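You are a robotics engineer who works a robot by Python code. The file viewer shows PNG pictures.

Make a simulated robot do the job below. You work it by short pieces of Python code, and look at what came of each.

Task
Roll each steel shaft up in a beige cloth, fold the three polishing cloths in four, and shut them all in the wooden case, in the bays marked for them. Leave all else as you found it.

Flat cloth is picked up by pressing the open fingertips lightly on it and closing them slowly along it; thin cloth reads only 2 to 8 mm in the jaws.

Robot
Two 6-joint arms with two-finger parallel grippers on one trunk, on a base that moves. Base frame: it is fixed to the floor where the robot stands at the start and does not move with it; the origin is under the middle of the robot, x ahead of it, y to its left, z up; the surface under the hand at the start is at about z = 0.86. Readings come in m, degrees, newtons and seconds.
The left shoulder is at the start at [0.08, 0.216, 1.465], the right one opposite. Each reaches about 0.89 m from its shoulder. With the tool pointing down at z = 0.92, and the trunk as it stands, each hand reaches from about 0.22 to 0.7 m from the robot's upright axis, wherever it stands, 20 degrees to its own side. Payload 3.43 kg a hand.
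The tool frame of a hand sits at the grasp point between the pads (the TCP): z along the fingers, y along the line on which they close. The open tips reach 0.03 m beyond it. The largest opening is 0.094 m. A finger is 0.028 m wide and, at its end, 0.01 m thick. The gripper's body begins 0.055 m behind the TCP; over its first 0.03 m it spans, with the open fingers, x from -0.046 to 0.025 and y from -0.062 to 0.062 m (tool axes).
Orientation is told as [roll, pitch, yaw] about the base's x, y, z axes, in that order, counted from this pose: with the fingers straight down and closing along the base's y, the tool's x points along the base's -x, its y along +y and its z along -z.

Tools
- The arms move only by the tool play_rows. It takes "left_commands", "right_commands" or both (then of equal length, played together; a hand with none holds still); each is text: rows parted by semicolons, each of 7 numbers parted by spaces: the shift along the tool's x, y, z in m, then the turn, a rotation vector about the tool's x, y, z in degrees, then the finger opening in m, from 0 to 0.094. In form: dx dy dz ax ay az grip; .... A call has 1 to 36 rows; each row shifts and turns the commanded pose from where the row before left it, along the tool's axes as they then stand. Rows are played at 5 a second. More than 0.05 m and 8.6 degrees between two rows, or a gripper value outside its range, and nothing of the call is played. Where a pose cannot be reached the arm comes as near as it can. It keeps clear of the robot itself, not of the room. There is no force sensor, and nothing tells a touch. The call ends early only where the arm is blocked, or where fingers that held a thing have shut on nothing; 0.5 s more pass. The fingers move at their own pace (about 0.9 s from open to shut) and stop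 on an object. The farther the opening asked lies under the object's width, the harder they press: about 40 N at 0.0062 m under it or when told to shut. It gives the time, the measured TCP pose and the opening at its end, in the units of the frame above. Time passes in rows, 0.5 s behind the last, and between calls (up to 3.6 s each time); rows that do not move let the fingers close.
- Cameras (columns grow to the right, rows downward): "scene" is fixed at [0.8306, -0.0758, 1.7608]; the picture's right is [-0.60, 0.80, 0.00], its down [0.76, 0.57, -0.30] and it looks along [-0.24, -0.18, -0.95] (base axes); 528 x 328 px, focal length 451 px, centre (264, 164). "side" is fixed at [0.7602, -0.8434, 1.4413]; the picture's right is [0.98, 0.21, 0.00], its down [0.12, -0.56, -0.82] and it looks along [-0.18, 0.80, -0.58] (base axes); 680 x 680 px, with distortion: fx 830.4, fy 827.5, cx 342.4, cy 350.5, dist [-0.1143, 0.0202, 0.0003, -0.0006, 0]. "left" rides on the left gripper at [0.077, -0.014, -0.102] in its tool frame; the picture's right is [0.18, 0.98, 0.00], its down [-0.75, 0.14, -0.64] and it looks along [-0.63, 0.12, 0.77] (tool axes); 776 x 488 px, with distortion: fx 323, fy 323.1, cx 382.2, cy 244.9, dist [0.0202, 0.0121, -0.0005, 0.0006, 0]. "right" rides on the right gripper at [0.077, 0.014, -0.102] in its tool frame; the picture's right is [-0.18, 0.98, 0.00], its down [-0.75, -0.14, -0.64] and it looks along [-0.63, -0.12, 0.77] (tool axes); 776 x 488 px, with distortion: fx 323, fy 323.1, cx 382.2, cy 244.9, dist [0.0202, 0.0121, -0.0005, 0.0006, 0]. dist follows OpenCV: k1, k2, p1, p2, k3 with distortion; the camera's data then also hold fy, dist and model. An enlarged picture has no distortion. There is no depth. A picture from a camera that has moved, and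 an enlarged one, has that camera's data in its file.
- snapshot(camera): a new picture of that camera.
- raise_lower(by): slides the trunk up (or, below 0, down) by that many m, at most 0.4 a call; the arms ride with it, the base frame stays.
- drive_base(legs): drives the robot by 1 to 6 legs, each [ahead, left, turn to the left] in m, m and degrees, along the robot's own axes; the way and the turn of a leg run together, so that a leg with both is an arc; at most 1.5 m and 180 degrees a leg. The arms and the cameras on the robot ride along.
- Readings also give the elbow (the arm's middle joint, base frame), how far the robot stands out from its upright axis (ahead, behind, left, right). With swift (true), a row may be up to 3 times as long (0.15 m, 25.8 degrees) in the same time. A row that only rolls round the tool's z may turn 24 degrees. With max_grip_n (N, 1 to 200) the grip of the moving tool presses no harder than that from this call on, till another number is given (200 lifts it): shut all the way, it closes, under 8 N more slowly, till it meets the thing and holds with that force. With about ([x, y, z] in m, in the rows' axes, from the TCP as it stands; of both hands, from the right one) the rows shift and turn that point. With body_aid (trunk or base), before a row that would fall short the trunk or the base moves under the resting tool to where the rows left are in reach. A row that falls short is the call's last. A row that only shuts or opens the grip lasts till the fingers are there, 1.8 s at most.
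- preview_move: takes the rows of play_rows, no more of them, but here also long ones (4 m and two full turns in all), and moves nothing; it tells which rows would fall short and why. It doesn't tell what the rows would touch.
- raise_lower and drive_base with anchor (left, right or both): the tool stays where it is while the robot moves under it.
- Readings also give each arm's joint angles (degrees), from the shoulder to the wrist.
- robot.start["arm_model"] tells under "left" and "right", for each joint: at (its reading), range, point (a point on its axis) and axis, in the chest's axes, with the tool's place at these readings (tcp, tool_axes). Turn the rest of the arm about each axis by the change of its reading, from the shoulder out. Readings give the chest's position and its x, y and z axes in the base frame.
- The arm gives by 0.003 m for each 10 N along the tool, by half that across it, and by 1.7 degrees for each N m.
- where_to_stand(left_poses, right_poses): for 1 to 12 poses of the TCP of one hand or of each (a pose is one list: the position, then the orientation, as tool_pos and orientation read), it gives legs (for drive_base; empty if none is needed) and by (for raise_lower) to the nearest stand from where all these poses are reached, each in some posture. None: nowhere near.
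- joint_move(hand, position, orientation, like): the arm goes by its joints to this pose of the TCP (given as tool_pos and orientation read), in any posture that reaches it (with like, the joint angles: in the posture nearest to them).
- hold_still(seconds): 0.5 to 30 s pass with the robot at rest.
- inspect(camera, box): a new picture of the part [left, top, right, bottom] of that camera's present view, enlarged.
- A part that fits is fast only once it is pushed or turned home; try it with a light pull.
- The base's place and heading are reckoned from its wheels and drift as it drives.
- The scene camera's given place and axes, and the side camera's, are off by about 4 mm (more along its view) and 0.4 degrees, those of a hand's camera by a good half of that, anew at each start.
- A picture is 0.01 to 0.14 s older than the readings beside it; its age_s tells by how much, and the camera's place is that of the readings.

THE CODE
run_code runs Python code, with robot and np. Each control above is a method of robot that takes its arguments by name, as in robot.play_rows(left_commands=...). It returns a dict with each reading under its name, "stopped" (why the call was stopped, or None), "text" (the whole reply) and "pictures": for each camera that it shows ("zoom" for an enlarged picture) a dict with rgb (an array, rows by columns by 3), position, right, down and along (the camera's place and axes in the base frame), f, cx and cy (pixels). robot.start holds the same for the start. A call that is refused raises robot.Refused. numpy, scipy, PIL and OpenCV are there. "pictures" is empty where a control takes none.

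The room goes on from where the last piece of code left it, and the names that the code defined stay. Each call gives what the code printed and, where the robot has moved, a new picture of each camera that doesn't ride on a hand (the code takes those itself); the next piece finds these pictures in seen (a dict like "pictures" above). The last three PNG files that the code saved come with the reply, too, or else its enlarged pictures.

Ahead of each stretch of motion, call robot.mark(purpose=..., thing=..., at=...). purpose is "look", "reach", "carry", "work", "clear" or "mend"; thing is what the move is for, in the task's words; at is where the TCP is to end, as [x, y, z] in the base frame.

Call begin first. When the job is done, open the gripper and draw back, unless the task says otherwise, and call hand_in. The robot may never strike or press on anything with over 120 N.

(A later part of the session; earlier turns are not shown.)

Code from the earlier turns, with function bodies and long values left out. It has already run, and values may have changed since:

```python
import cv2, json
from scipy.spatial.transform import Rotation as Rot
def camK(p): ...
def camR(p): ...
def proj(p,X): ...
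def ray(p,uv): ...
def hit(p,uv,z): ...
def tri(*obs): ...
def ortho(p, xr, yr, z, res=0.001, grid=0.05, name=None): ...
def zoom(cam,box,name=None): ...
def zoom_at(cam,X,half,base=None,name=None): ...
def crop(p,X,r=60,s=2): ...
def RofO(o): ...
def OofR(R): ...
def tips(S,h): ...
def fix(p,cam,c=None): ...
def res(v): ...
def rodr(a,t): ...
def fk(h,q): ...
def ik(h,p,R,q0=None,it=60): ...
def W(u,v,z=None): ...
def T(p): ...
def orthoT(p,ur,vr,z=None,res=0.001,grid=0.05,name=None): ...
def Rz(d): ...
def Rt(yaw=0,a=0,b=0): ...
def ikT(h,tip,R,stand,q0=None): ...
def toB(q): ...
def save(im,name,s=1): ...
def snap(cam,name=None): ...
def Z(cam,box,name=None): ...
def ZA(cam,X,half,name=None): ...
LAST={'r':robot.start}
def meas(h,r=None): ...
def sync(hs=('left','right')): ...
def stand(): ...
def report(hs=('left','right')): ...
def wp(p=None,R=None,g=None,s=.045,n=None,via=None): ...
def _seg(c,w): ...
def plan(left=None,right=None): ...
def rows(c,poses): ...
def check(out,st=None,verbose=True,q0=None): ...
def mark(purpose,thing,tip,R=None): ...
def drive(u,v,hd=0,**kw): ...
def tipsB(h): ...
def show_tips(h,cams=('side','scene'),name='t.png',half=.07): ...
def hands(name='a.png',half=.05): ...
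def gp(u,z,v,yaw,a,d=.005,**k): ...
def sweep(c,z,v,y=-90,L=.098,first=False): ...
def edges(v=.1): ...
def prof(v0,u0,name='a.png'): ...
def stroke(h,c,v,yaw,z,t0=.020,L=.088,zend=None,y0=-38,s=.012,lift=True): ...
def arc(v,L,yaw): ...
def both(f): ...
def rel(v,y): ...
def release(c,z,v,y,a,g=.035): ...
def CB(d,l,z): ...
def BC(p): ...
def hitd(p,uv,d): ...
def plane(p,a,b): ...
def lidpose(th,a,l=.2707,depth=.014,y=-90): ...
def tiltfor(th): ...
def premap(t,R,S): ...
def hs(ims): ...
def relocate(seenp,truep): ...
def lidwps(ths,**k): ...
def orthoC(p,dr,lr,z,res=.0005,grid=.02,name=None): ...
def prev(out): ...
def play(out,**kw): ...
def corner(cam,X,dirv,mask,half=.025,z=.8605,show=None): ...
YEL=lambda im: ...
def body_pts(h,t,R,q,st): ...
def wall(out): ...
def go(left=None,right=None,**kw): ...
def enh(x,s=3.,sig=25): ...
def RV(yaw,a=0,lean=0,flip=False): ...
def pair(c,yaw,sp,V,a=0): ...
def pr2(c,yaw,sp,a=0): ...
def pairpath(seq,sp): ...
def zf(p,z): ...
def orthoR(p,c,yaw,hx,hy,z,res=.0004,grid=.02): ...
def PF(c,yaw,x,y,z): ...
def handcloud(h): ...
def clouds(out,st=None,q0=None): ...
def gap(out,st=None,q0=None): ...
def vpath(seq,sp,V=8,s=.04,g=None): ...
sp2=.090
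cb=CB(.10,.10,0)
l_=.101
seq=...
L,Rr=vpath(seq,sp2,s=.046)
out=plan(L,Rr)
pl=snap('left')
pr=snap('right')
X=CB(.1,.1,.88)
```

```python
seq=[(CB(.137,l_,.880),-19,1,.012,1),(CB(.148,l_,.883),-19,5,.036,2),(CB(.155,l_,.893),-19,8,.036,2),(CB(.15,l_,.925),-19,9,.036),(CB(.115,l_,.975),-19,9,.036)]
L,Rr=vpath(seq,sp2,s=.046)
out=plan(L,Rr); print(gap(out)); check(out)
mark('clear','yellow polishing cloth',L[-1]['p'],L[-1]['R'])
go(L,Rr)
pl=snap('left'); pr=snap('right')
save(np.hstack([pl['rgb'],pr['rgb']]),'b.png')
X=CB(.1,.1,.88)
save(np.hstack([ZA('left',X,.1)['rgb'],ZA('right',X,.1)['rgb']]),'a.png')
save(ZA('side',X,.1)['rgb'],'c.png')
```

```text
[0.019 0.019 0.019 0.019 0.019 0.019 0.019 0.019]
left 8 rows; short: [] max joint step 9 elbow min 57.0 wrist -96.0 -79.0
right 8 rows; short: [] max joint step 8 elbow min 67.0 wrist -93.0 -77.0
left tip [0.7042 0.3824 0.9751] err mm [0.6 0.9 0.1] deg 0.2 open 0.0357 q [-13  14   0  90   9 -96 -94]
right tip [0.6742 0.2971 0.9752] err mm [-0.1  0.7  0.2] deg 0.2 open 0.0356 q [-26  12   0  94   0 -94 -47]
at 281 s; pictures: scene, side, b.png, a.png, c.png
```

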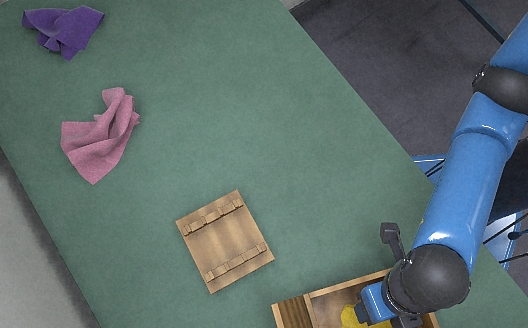

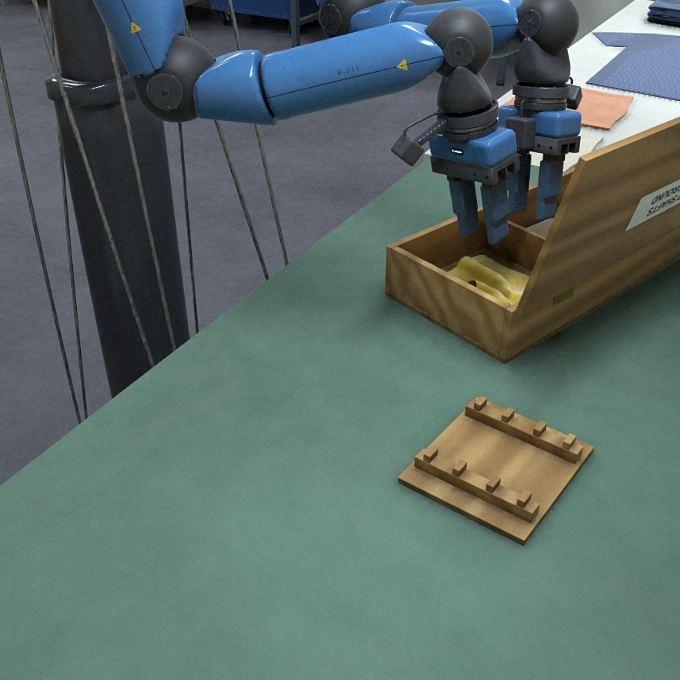

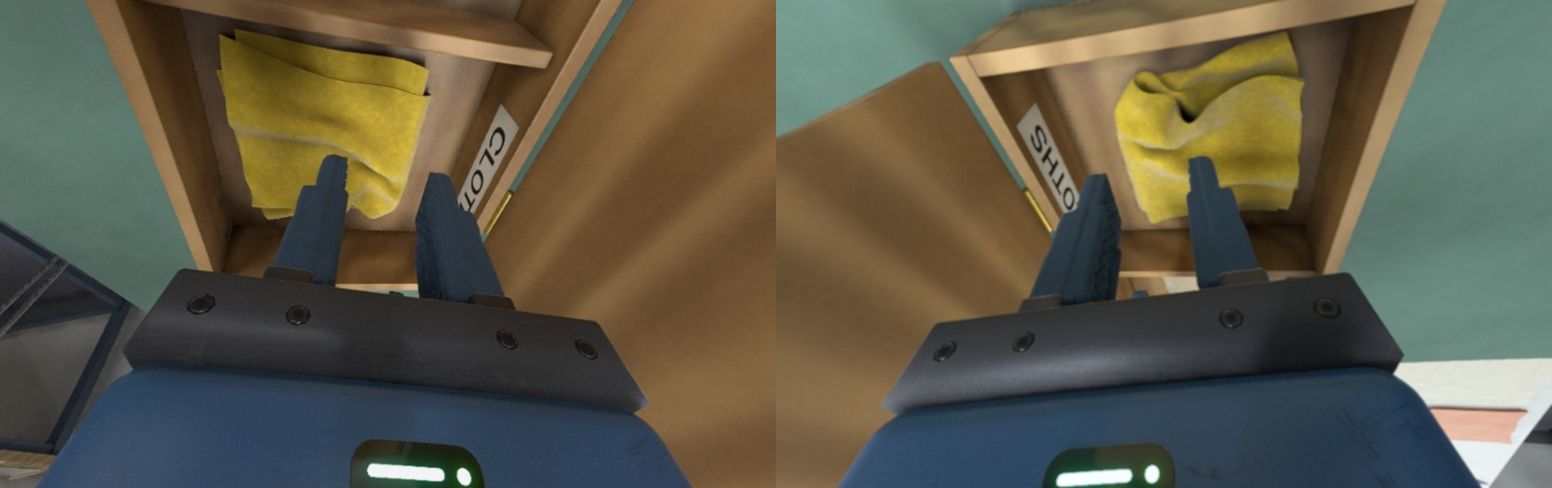

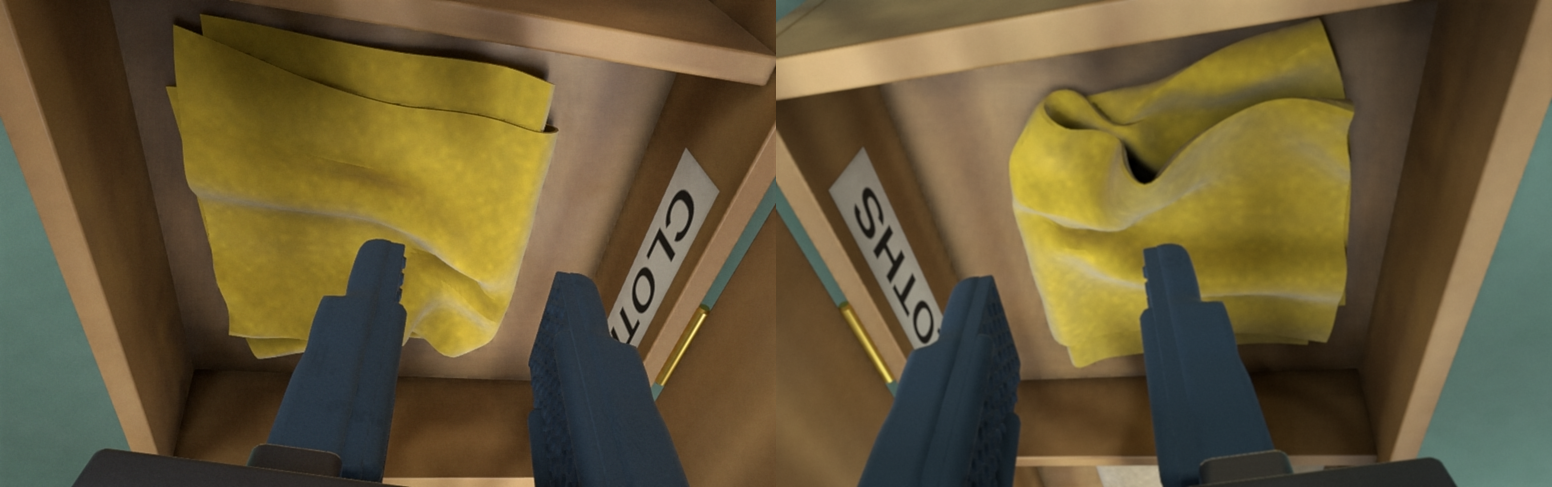

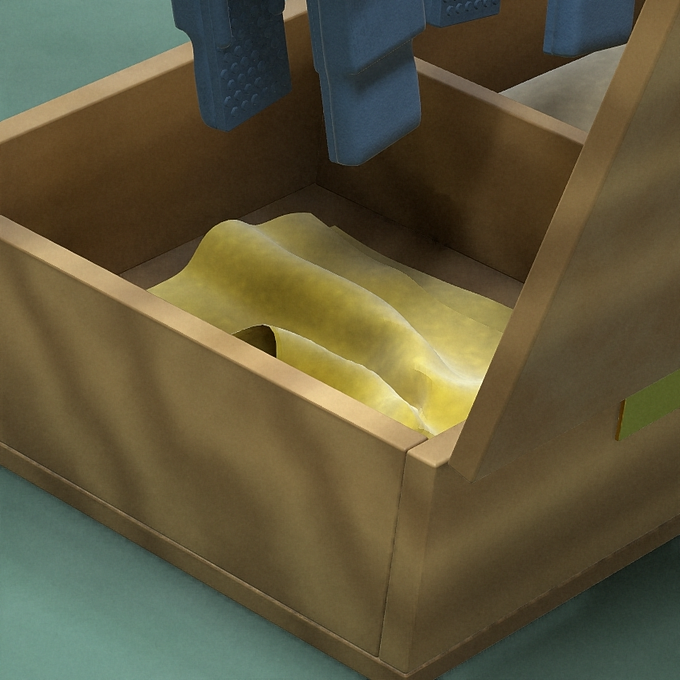

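```python
zl=ZA('left',X,.1); zr=ZA('right',X,.1); zd=ZA('side',X,.1)
# loop top: right zoom (1143-776,183) , side zoom (268,326)
for a,b in[((367,183),(268,326)),((572,300),(232,221))]:
    try: print(tri([(zr,a),(zd,b)]))
    except Exception as e:
        try: print(tri(zr,a,zd,b))
        except Exception as e2: print(e,e2)
save(np.hstack([orthoR(p,cb,-19,.11,.11,.874,res=.0004,grid=.02) for p in(zl,zr)]),'a.png')
```

```text
tuple indices must be integers or slices, not str too many values to unpack (expected 2)
tuple indices must be integers or slices, not str too many values to unpack (expected 2)
at 281 s; pictures: a.png
```

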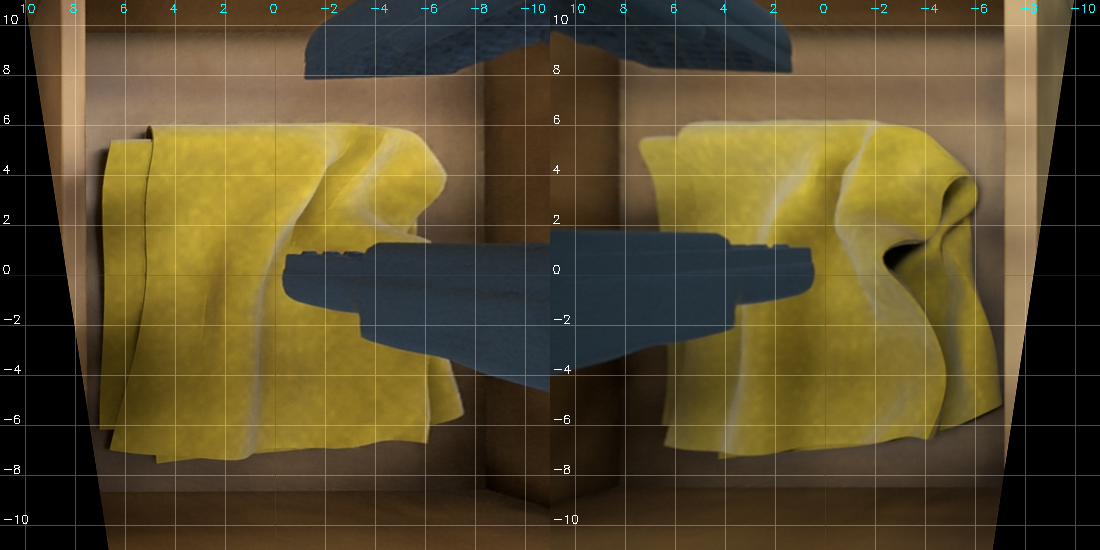

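```python
for a,b in[((367,183),(268,326)),((572,300),(232,221))]:
    P_,e_=tri((zr,a),(zd,b)); print(BC(P_),e_)
a=ZA('scene',[.89,-.30,.87],.12); b=ZA('scene',[.83,-.585,.87],.10)
save(np.hstack([orthoR(a,(.89,-.30),0,.12,.12,.862,res=.0003),orthoR(b,(.83,-.585),0,.12,.12,.862,res=.0003)]),'a.png')
```

```text
[0.104  0.0611 0.9034] [0.2, 0.3]
[0.0267 0.1344 0.8798] [2.5, 3.2]
at 281 s; pictures: a.png
```

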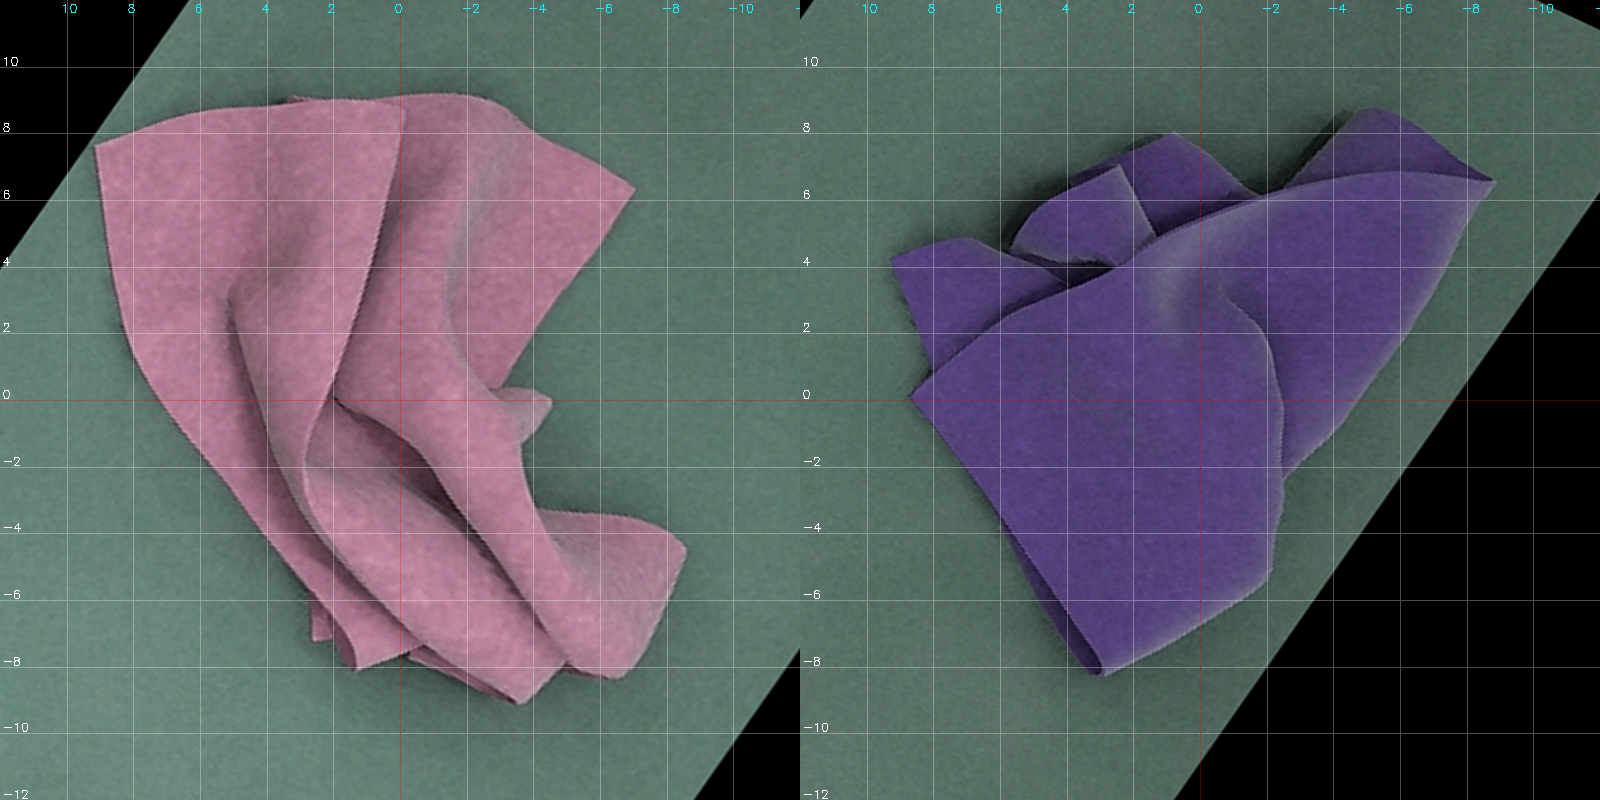

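```python
S3=(.16,-.29,0,1.5045)
st=stand(); print(st)
L=[wp([.56,.47,.985],Rt(-95,8),.046,via=[[.62,.40,.99]])]; Rr=[wp([.60,.25,.98],Rt(88,16),0.0,via=[[.63,.29,.985]],n=4)]
out=plan(L,Rr); print(gap(out)); check(out)
for t,R_ in[([.85,-.305,.872],Rt(90,32)),([.85,-.305,.93],Rt(90,32)),([.63,-.305,.872],Rt(90,20))]:
    print(ikT('right',np.array(t),R_,S3,np.array(LAST['r']['right_joint angles'],float)))
mark('reach','pink polishing cloth',[.85,-.305,.872],Rt(90,32))
go(L,Rr)
drive(.16,-.275,0)
pl=snap('left'); pr=snap('right')
save(np.hstack([pl['rgb'],pr['rgb']]),'b.png')
```

```text
(np.float64(0.16692700537819416), np.float64(0.31645793071864764), np.float64(-0.8961966944408667), np.float64(1.5044999999999995))
[0.025 0.046 0.079 0.121]
left 4 rows; short: [] max joint step 10 elbow min 100.0 wrist -103.0 -99.0
right 4 rows; short: [] max joint step 5 elbow min 99.0 wrist -95.0 -94.0
(array([-22.4411,  39.7277,   0.    ,  22.9766, -20.906 , -34.5055,
       -53.225 ]), np.float64(6.987307389534354e-05))
(array([-22.4419,  30.6427,   0.    ,  51.0167, -14.7479, -52.5947,
       -61.6108]), np.float64(9.346904378540111e-06))
(array([-32.9219,   2.6133,   0.    ,  84.7337, -11.3517, -70.7252,
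       -54.8913]), np.float64(2.608185781541867e-06))
left tip [0.5598 0.4706 0.9855] err mm [-0.2  0.6  0.5] deg 0.2 open 0.0465 q [ -11  -10    0  121   -2 -103  -83]
right tip [0.5996 0.2512 0.9803] err mm [-0.4  1.2  0.3] deg 0.2 open 0.0 q [-28  -3   0 112  -7 -94 -62]
stand [ 0.1568 -0.2745 -0.8781  1.5045] None [0.46, 0.41, 0.36, 0.34]
at 287 s; pictures: scene, side, b.png
```

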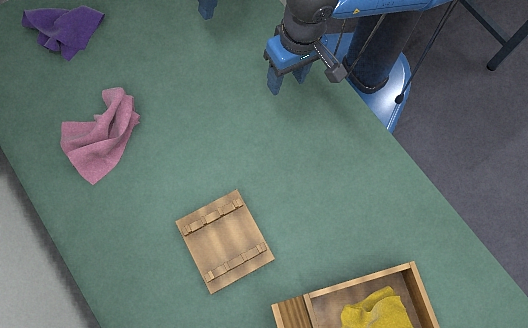

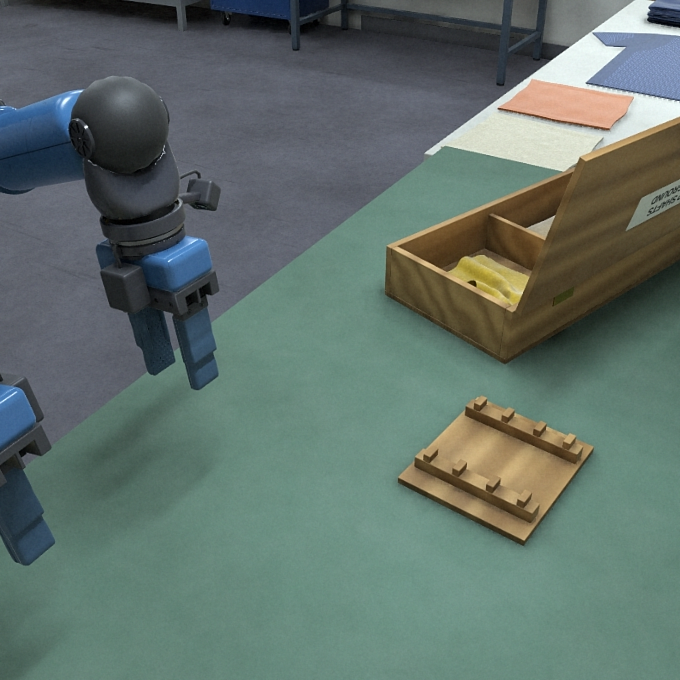

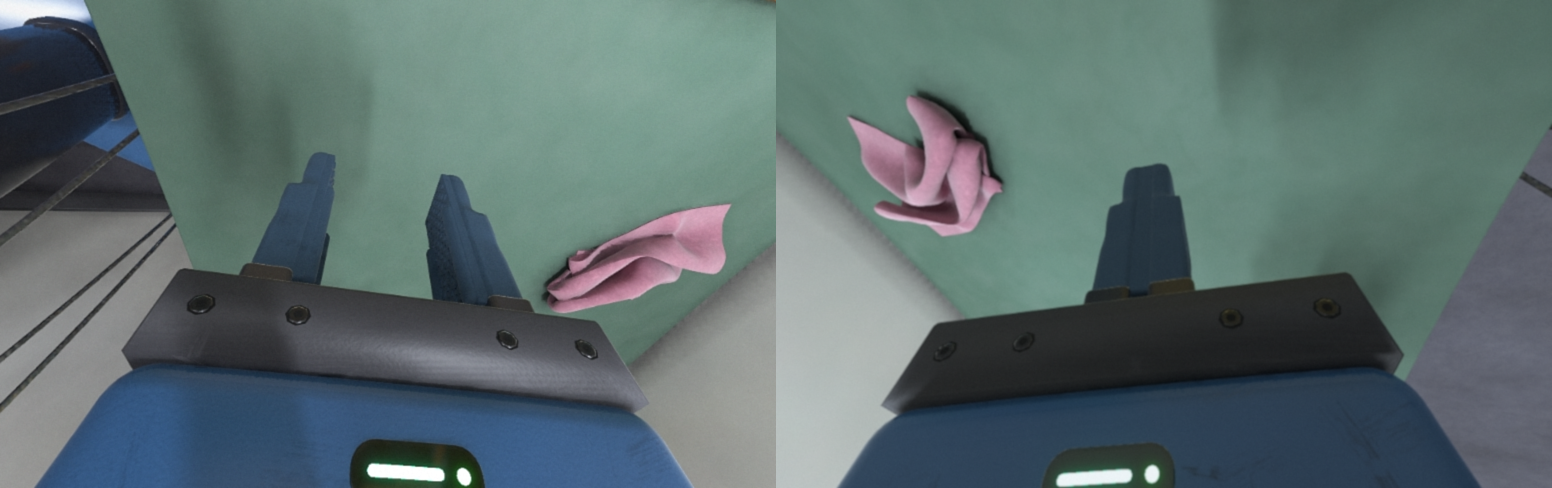

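```python
X=[.89,-.30,.87]
zl=ZA('left',X,.09); zr=ZA('right',X,.09); zs=ZA('scene',X,.12)
save(np.hstack([zl['rgb'],zr['rgb']]),'a.png')
save(np.hstack([orthoR(p,X,0,.12,.12,.861,res=.0004) for p in(zs,zl,zr)]),'b.png')
try:
    show_tips('left',cams=('side','scene'),name='c.png',half=.05)
except Exception as e: print(e)
```

```text
side scale 1.0 offset 0 [[172.0, 353.0], [305.0, 262.0], [391.0, 429.0], [524.0, 333.0]]
scene scale 2.073 offset 680 [[634.0, 216.0], [732.0, 361.0], [369.0, 334.0], [466.0, 482.0]]
at 287 s; pictures: a.png, b.png, c.png
```

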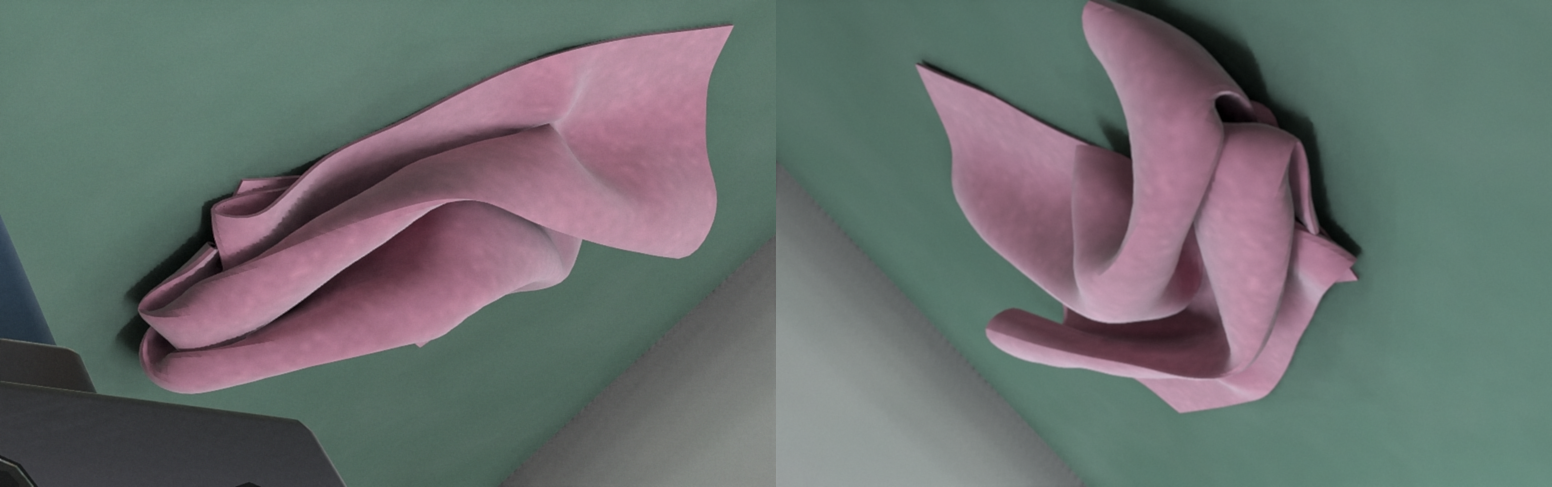

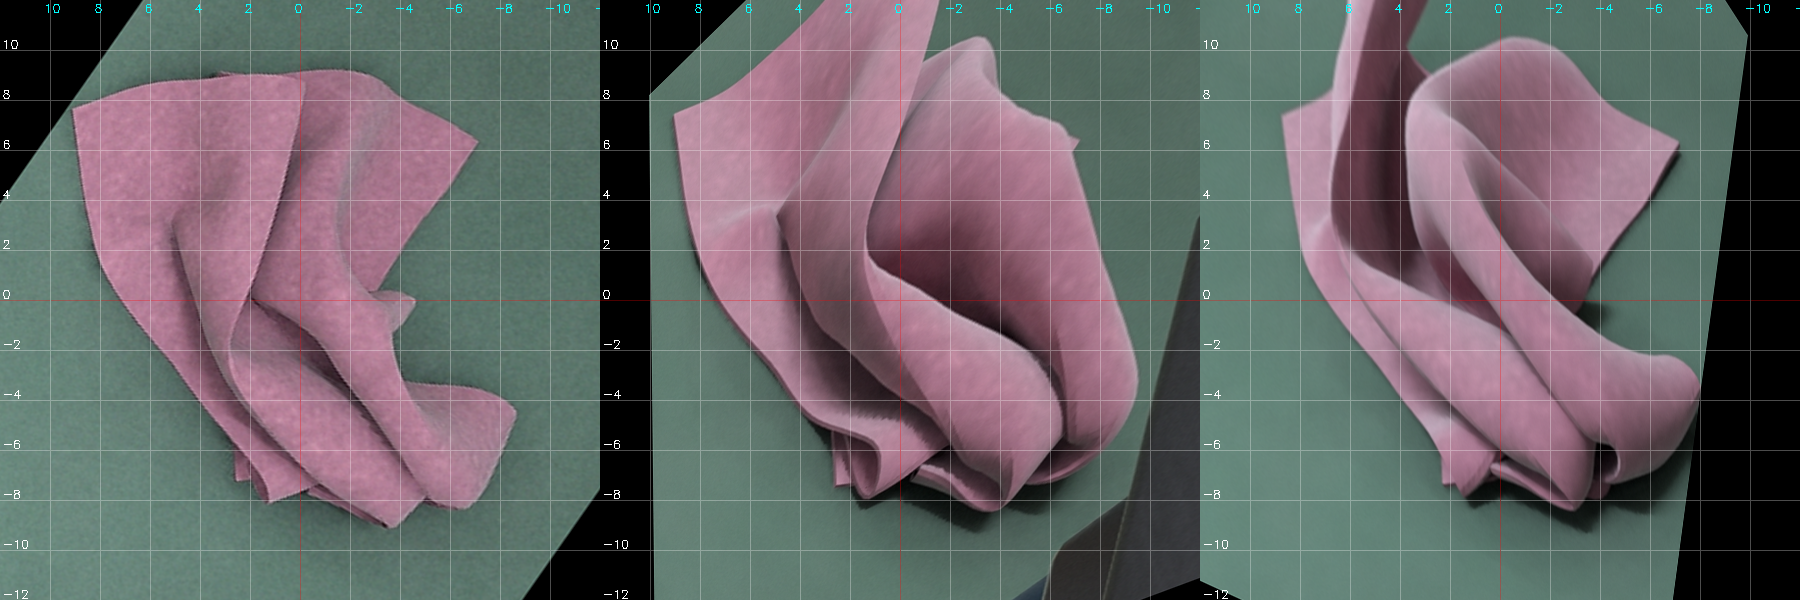

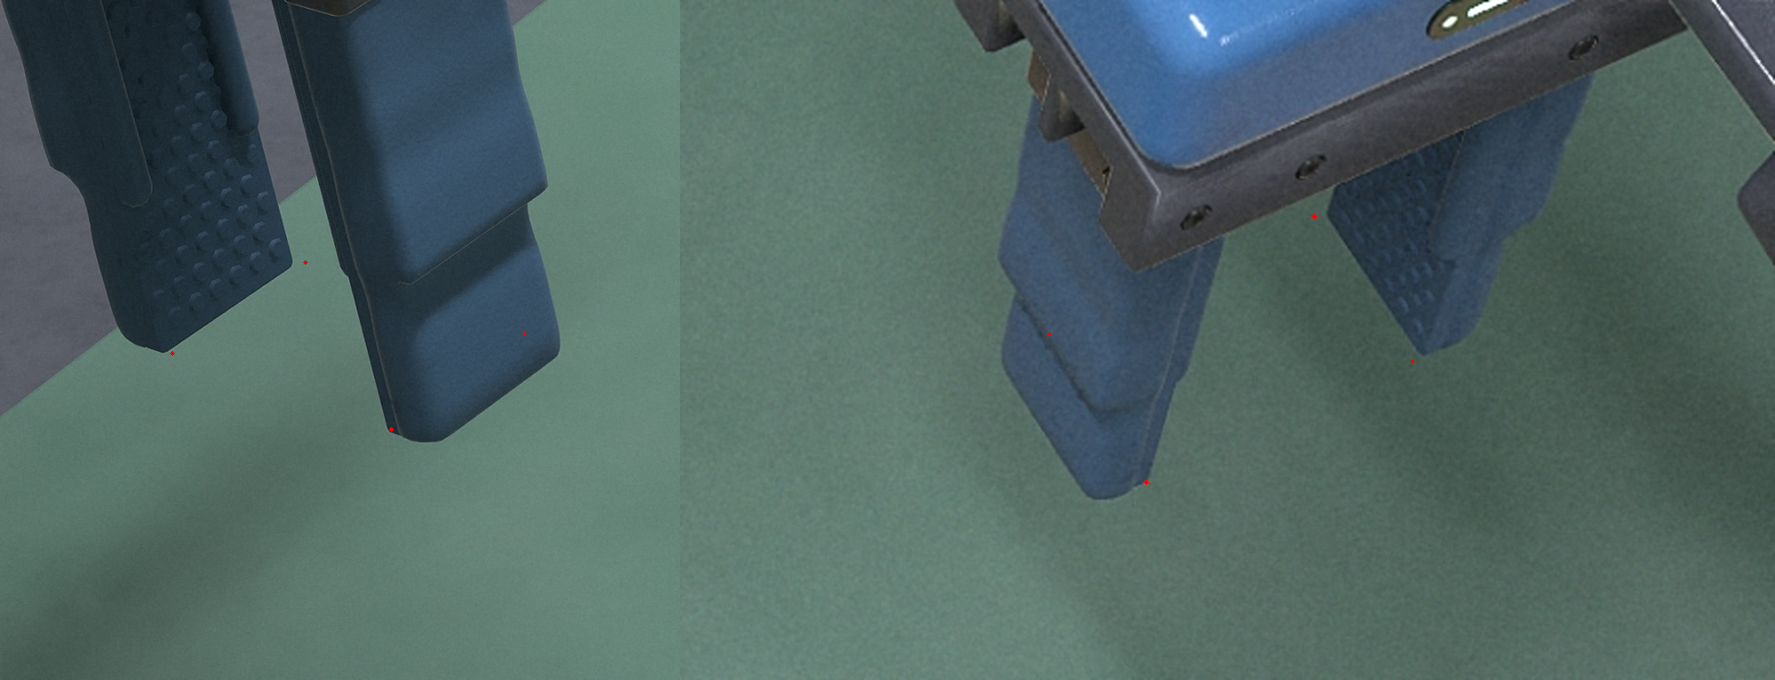

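```python
Rr=[wp([.853,-.309,.915],Rt(90,36),0.,via=[[.76,-.32,.975],[.84,-.31,.96]]),wp([.856,-.308,.874],s=.025),wp([.64,-.303,.873],Rt(90,16),s=.03),wp([.645,-.31,.93],Rt(90,10),s=.03)]
out=plan(None,Rr); print(gap(out)); check(out)
mark('work','pink polishing cloth',[.64,-.303,.873],Rt(90,16))
go(None,Rr)
X=[.68,-.295,.87]
zl=ZA('left',X,.09); zr=ZA('right',X,.09); zs=ZA('scene',X,.13); zd=ZA('side',X,.12)
save(np.hstack([zl['rgb'],zr['rgb']]),'a.png')
save(np.hstack([orthoR(p,X,0,.12,.12,.861,res=.0004) for p in(zs,zl,zd)]),'b.png')
```

```text
[0.118 0.122 0.128 0.129 0.133 0.136 0.136 0.135 0.136 0.13  0.123 0.117
 0.11  0.104 0.096 0.09  0.085 0.093 0.102]
right 19 rows; short: [] max joint step 16 elbow min 25.0 wrist -90.0 -31.0
right tip [ 0.6453 -0.3113  0.9306] err mm [ 0.3 -1.3  0.6] deg 0.2 open 0.0 q [-27   9   0  90  -4 -89 -64]
at 291 s; pictures: scene, side, a.png, b.png
```

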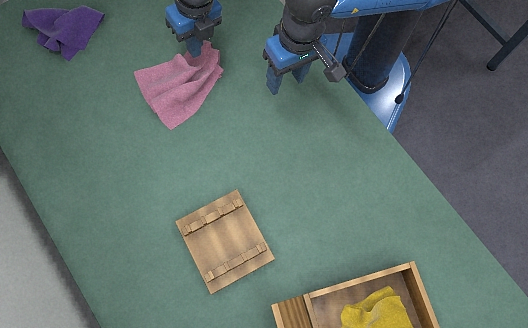

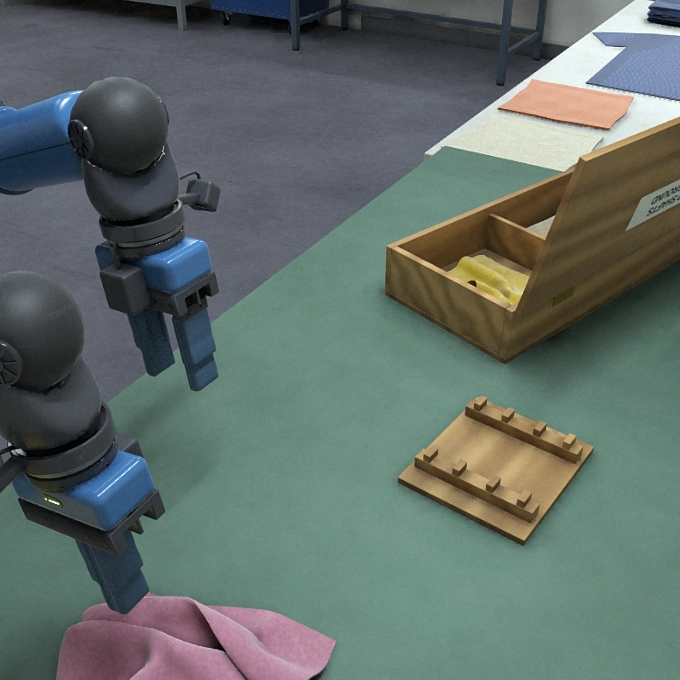

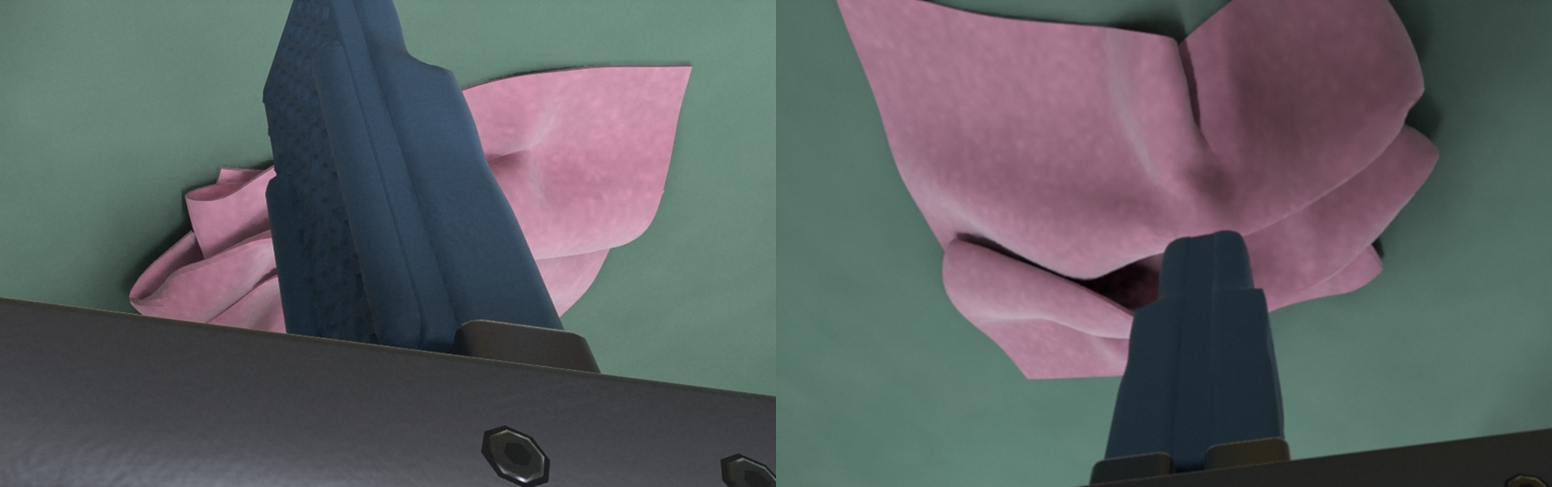

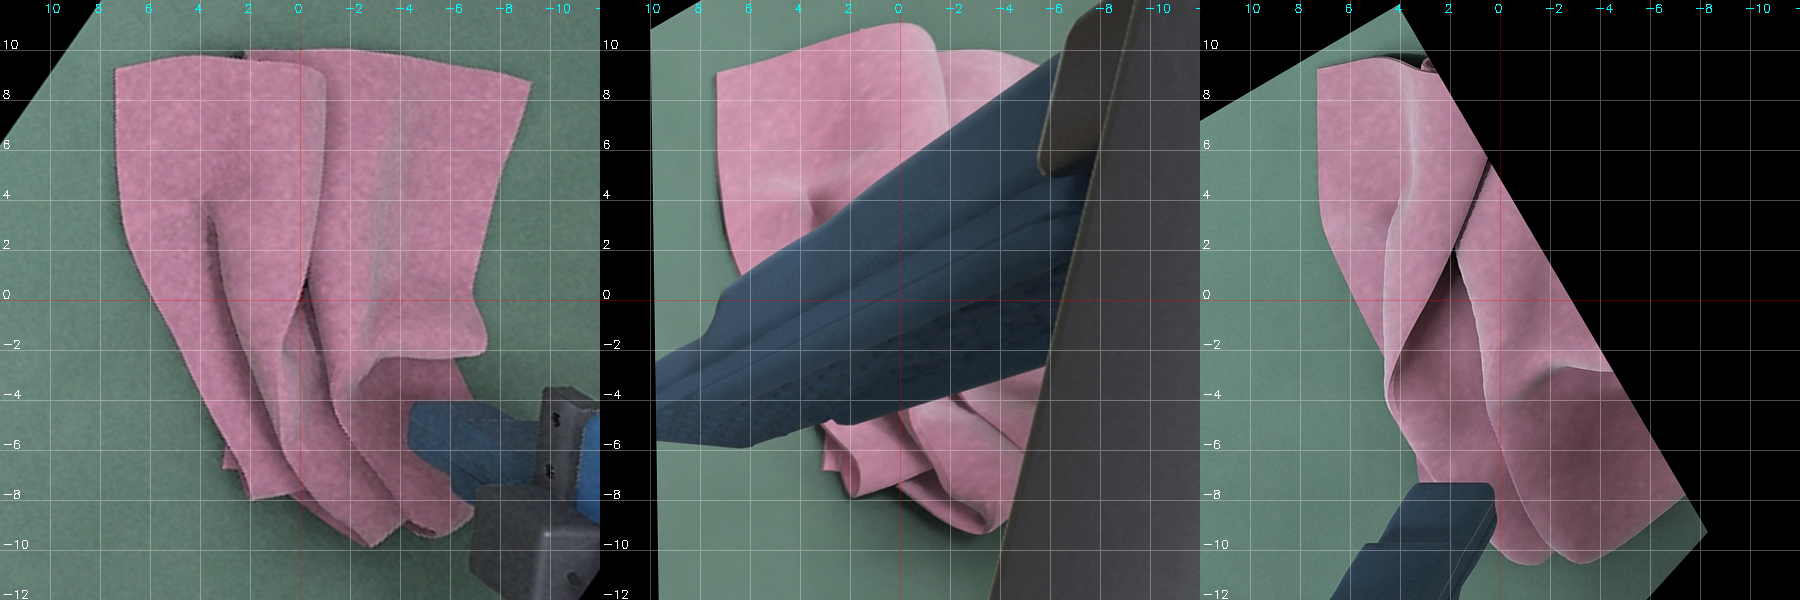

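```python
RLp=Rz(0)@Rt(-90,0,-4); RRp=Rz(-14)@Rt(90,0,4)
tL=np.array([.746,-.2395,.8597]); tR=np.array([.742,-.3615,.8597])
L=[wp(tL+[0,.002,.025],RLp,.044,via=[[.70,-.18,.98],[.745,-.23,.94]])]; Rr=[wp(tR+[0,-.002,.025],RRp,.044,via=[[.70,-.355,.945],[.742,-.365,.93]])]
out=plan(L+[wp(tL)],Rr+[wp(tR)]); print(gap(out)); check(out)
mark('reach','pink polishing cloth',tL,RLp)
go(L,Rr); sync()
pl=snap('left'); pr=snap('right')
X=[.74,-.30,.87]
save(np.hstack([pl['rgb'],pr['rgb']]),'b.png')
save(np.hstack([orthoR(p,X,0,.07,.11,.861,res=.0003,grid=.01) for p in(pl,pr)]),'a.png')
```

```text
[0.095 0.089 0.082 0.074 0.063 0.049 0.039 0.035]
left 8 rows; short: [] max joint step 16 elbow min 35.0 wrist -103.0 -70.0
right 8 rows; short: [] max joint step 9 elbow min 43.0 wrist -91.0 -73.0
left tip [ 0.7463 -0.2384  0.8854] err mm [ 0.3 -0.9  0.7] deg 0.3 open 0.0435 q [-17  33   0  46   4 -77 -74]
right tip [ 0.742  -0.3646  0.8846] err mm [ 0.  -1.1 -0.1] deg 0.1 open 0.044 q [-13  29   0  51   4 -79 -64]
at 293 s; pictures: scene, side, b.png, a.png
```

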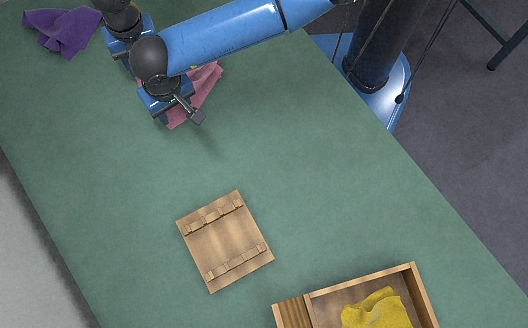

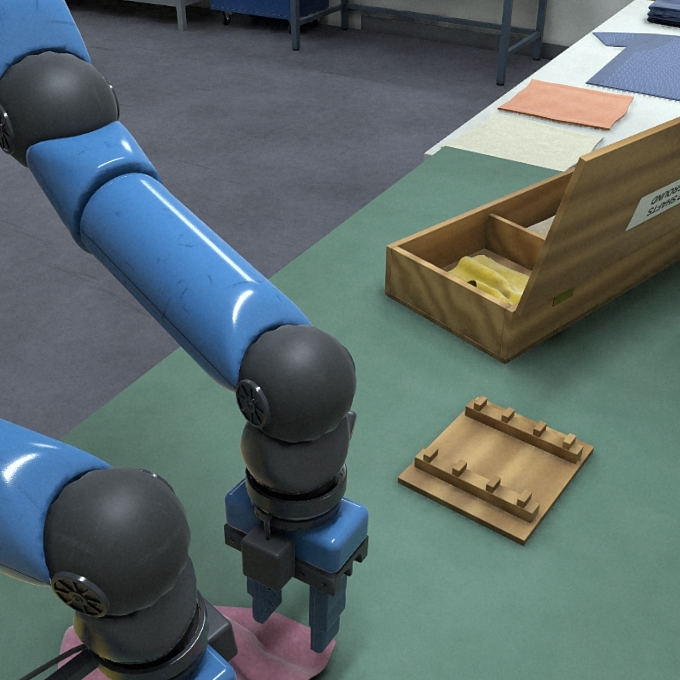

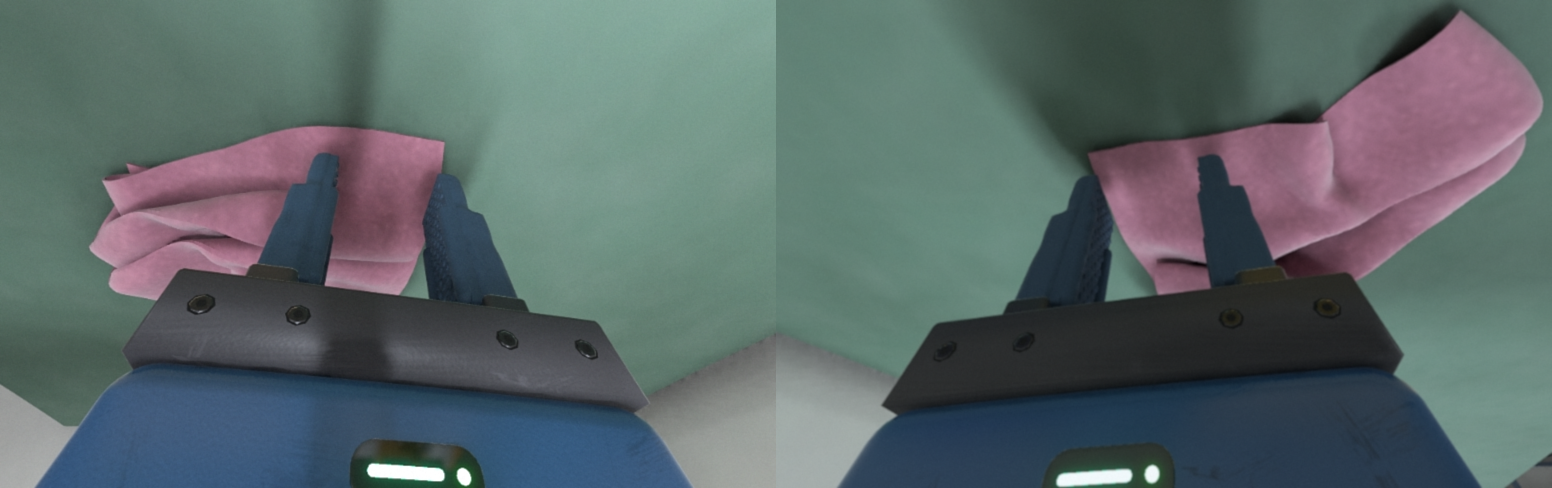

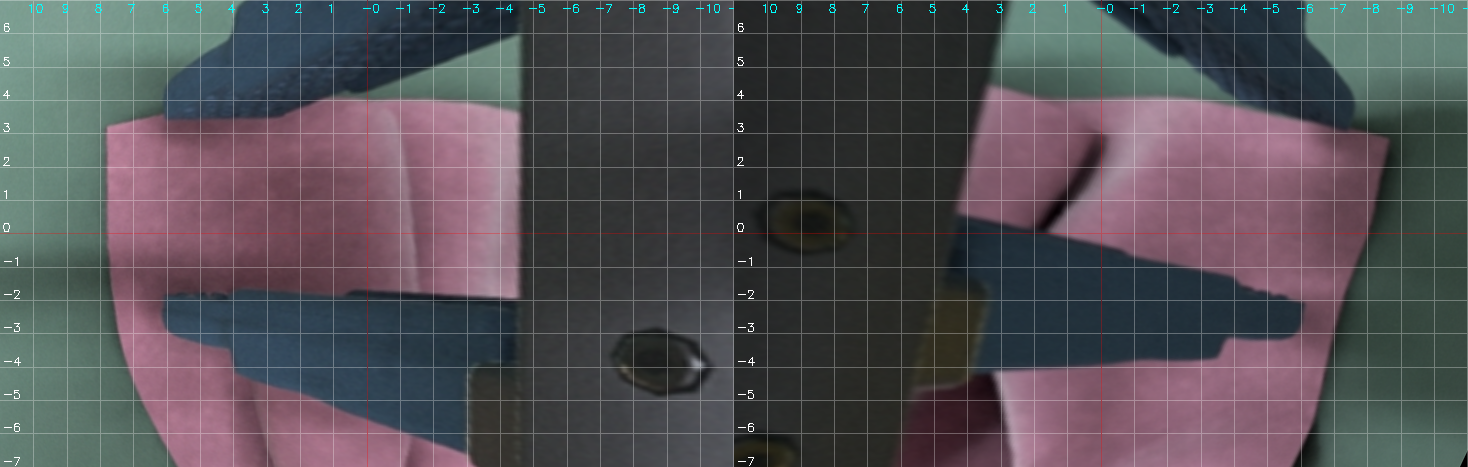

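```python
tL=np.array([.744,-.2405,.8597]); tR=np.array([.7415,-.3605,.8597])
go([wp(tL+[0,0,.008],RLp,.044),wp(tL,n=1),wp(g=0.,n=8),wp(n=2)],[wp(tR+[0,0,.008],RRp,.044),wp(tR,n=1),wp(g=0.,n=8),wp(n=2)])
pl=snap('left'); pr=snap('right')
save(np.hstack([pl['rgb'],pr['rgb']]),'b.png'); hands('c.png',.04)
```

```text
left tip [ 0.7446 -0.2408  0.8626] err mm [ 0.6 -0.3  2.9] deg 0.3 open 0.0027 q [-17  35   0  36   4 -71 -73]
right tip [ 0.7419 -0.3614  0.8621] err mm [ 0.4 -0.9  2.4] deg 0.3 open 0.0022 q [-14  31   0  44   4 -73 -64]
at 298 s; pictures: scene, side, b.png, c.png
```

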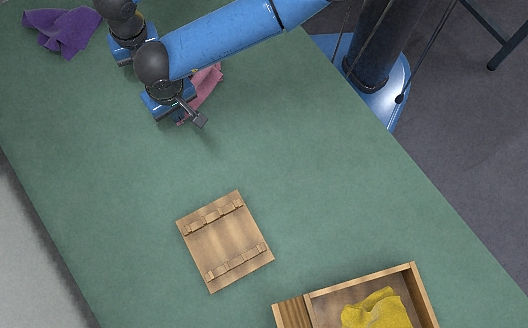

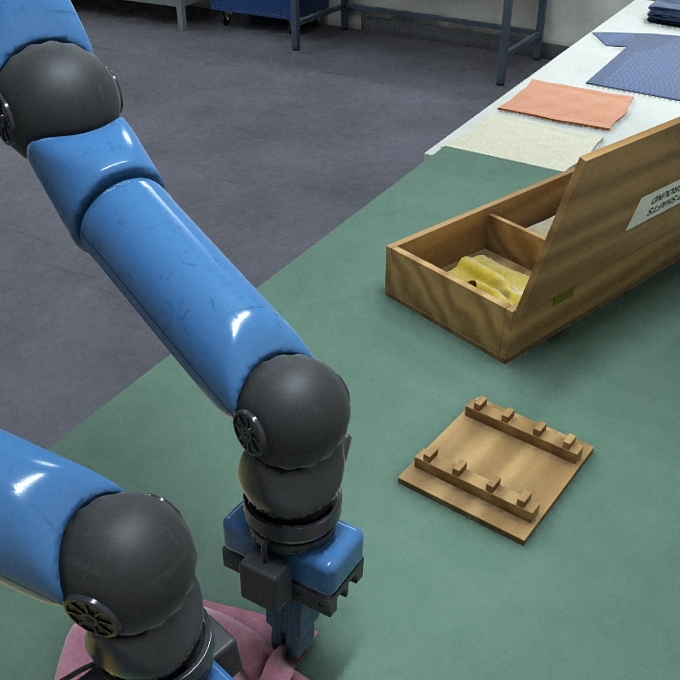

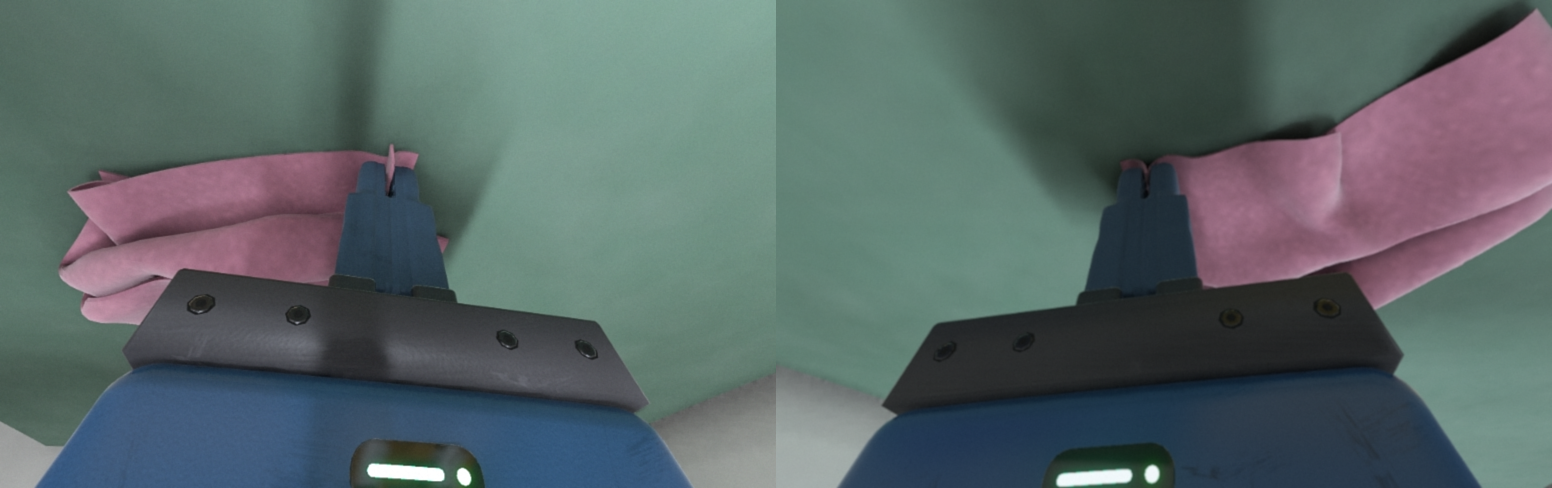

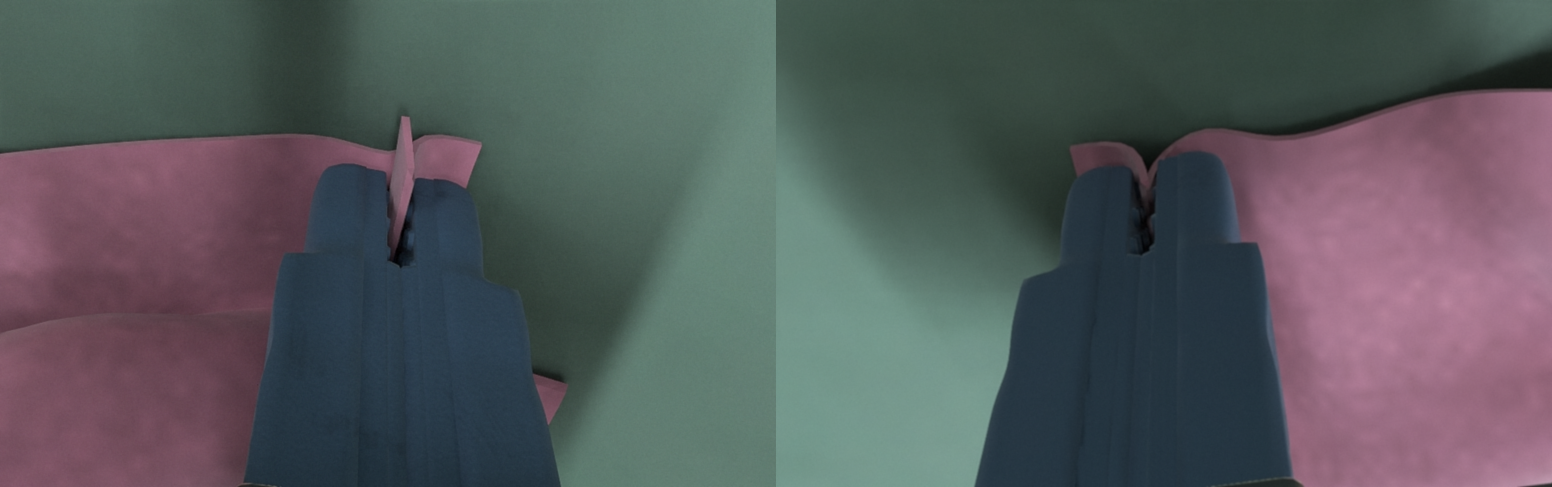

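```python
def hp(c,psi,sp,tilt=0,g=None,s=.04,n=None,a=0):
    c=np.array(c,float); e=Rz(psi)@np.array([0,1.,0]); T=Rot.from_euler('y',-tilt,degrees=True).as_matrix()
    return wp(c+e*sp/2,T@Rz(psi)@Rt(-90,a),g,s=s,n=n),wp(c-e*sp/2,T@Rz(psi)@Rt(90,a),g,s=s,n=n)
def hpath(seq):
    z=[hp(*q) if not isinstance(q,dict) else hp(**q) for q in seq]; return [a for a,b in z],[b for a,b in z]
psi=-55; f=Rz(psi)@np.array([1.,0,0]); S=np.array([.59,-.27,0])
H=zf(S+.10*f,1.10)
seq=[([.738,-.30,.895],-3,.135,0),([.72,-.30,.965],-10,.17,3),([.69,-.315,1.04],-26,.19,9),(H,psi,.195,15)]
L,Rr=hpath(seq)
out=plan(L,Rr); print(gap(out)); check(out)
L2,R2=hpath([(zf(S+.07*f,1.06),psi,.21,12),(zf(S-.065*f,.94),psi,.21,0),(zf(S+.01*f,.866),psi,.21,0)]); check(plan(L+L2,Rr+R2))
mark('work','pink polishing cloth',L[-1]['p'],L[-1]['R'])
go(L,Rr)
pl=snap('left'); pr=snap('right')
save(np.hstack([pl['rgb'],pr['rgb']]),'b.png')
X=zf(H,.99)
save(np.hstack([ZA('side',X,.16)['rgb'],cv2.resize(ZA('scene',X,.16)['rgb'],(1094,680))]),'a.png')
```

```text
[0.036 0.035 0.052 0.07  0.075 0.082 0.089 0.082 0.079 0.071 0.063]
left 11 rows; short: [] max joint step 13 elbow min 43.0 wrist -107.0 -76.0
right 11 rows; short: [(9, 0.005), (10, 0.017)] max joint step 15 elbow min 49.0 wrist -115.0 -78.0
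left 21 rows; short: [] max joint step 13 elbow min 43.0 wrist -107.0 -76.0
right 21 rows; short: [(9, 0.005), (10, 0.017), (11, 0.003)] max joint step 15 elbow min 49.0 wrist -115.0 -78.0
left 11 rows; short: [] max joint step 13 elbow min 43.0 wrist -107.0 -76.0
right 11 rows; short: [(9, 0.005), (10, 0.017)] max joint step 15 elbow min 49.0 wrist -115.0 -78.0
Traceback (most recent call last):
  File "code132", line 13, in <module>
    go(L,Rr)
    ~~^^^^^^
  File "code90", line 31, in go
    return _go(left,right,**kw)
  File "code81", line 14, in go
    if 'every row is in reach' not in tx: check(out); raise RuntimeError(tx)
                                                      ^^^^^^^^^^^^^^^^^^^^^^
RuntimeError: right hand would fall short: row 11 (row 11: joint 5 at its end (1 is at the shoulder); short by 0.027 m and 7.0 degrees; no clear posture reaches the last pose from here; it does with the base -0.071 m ahead and 0.071 to the left; it does with the tool turned by [-14.0, -5.0, -3.0] degrees about the base axes; with body_aid the robot looks for a place from which the rows are in reach)
at 298 s; pictures: scene, side
```

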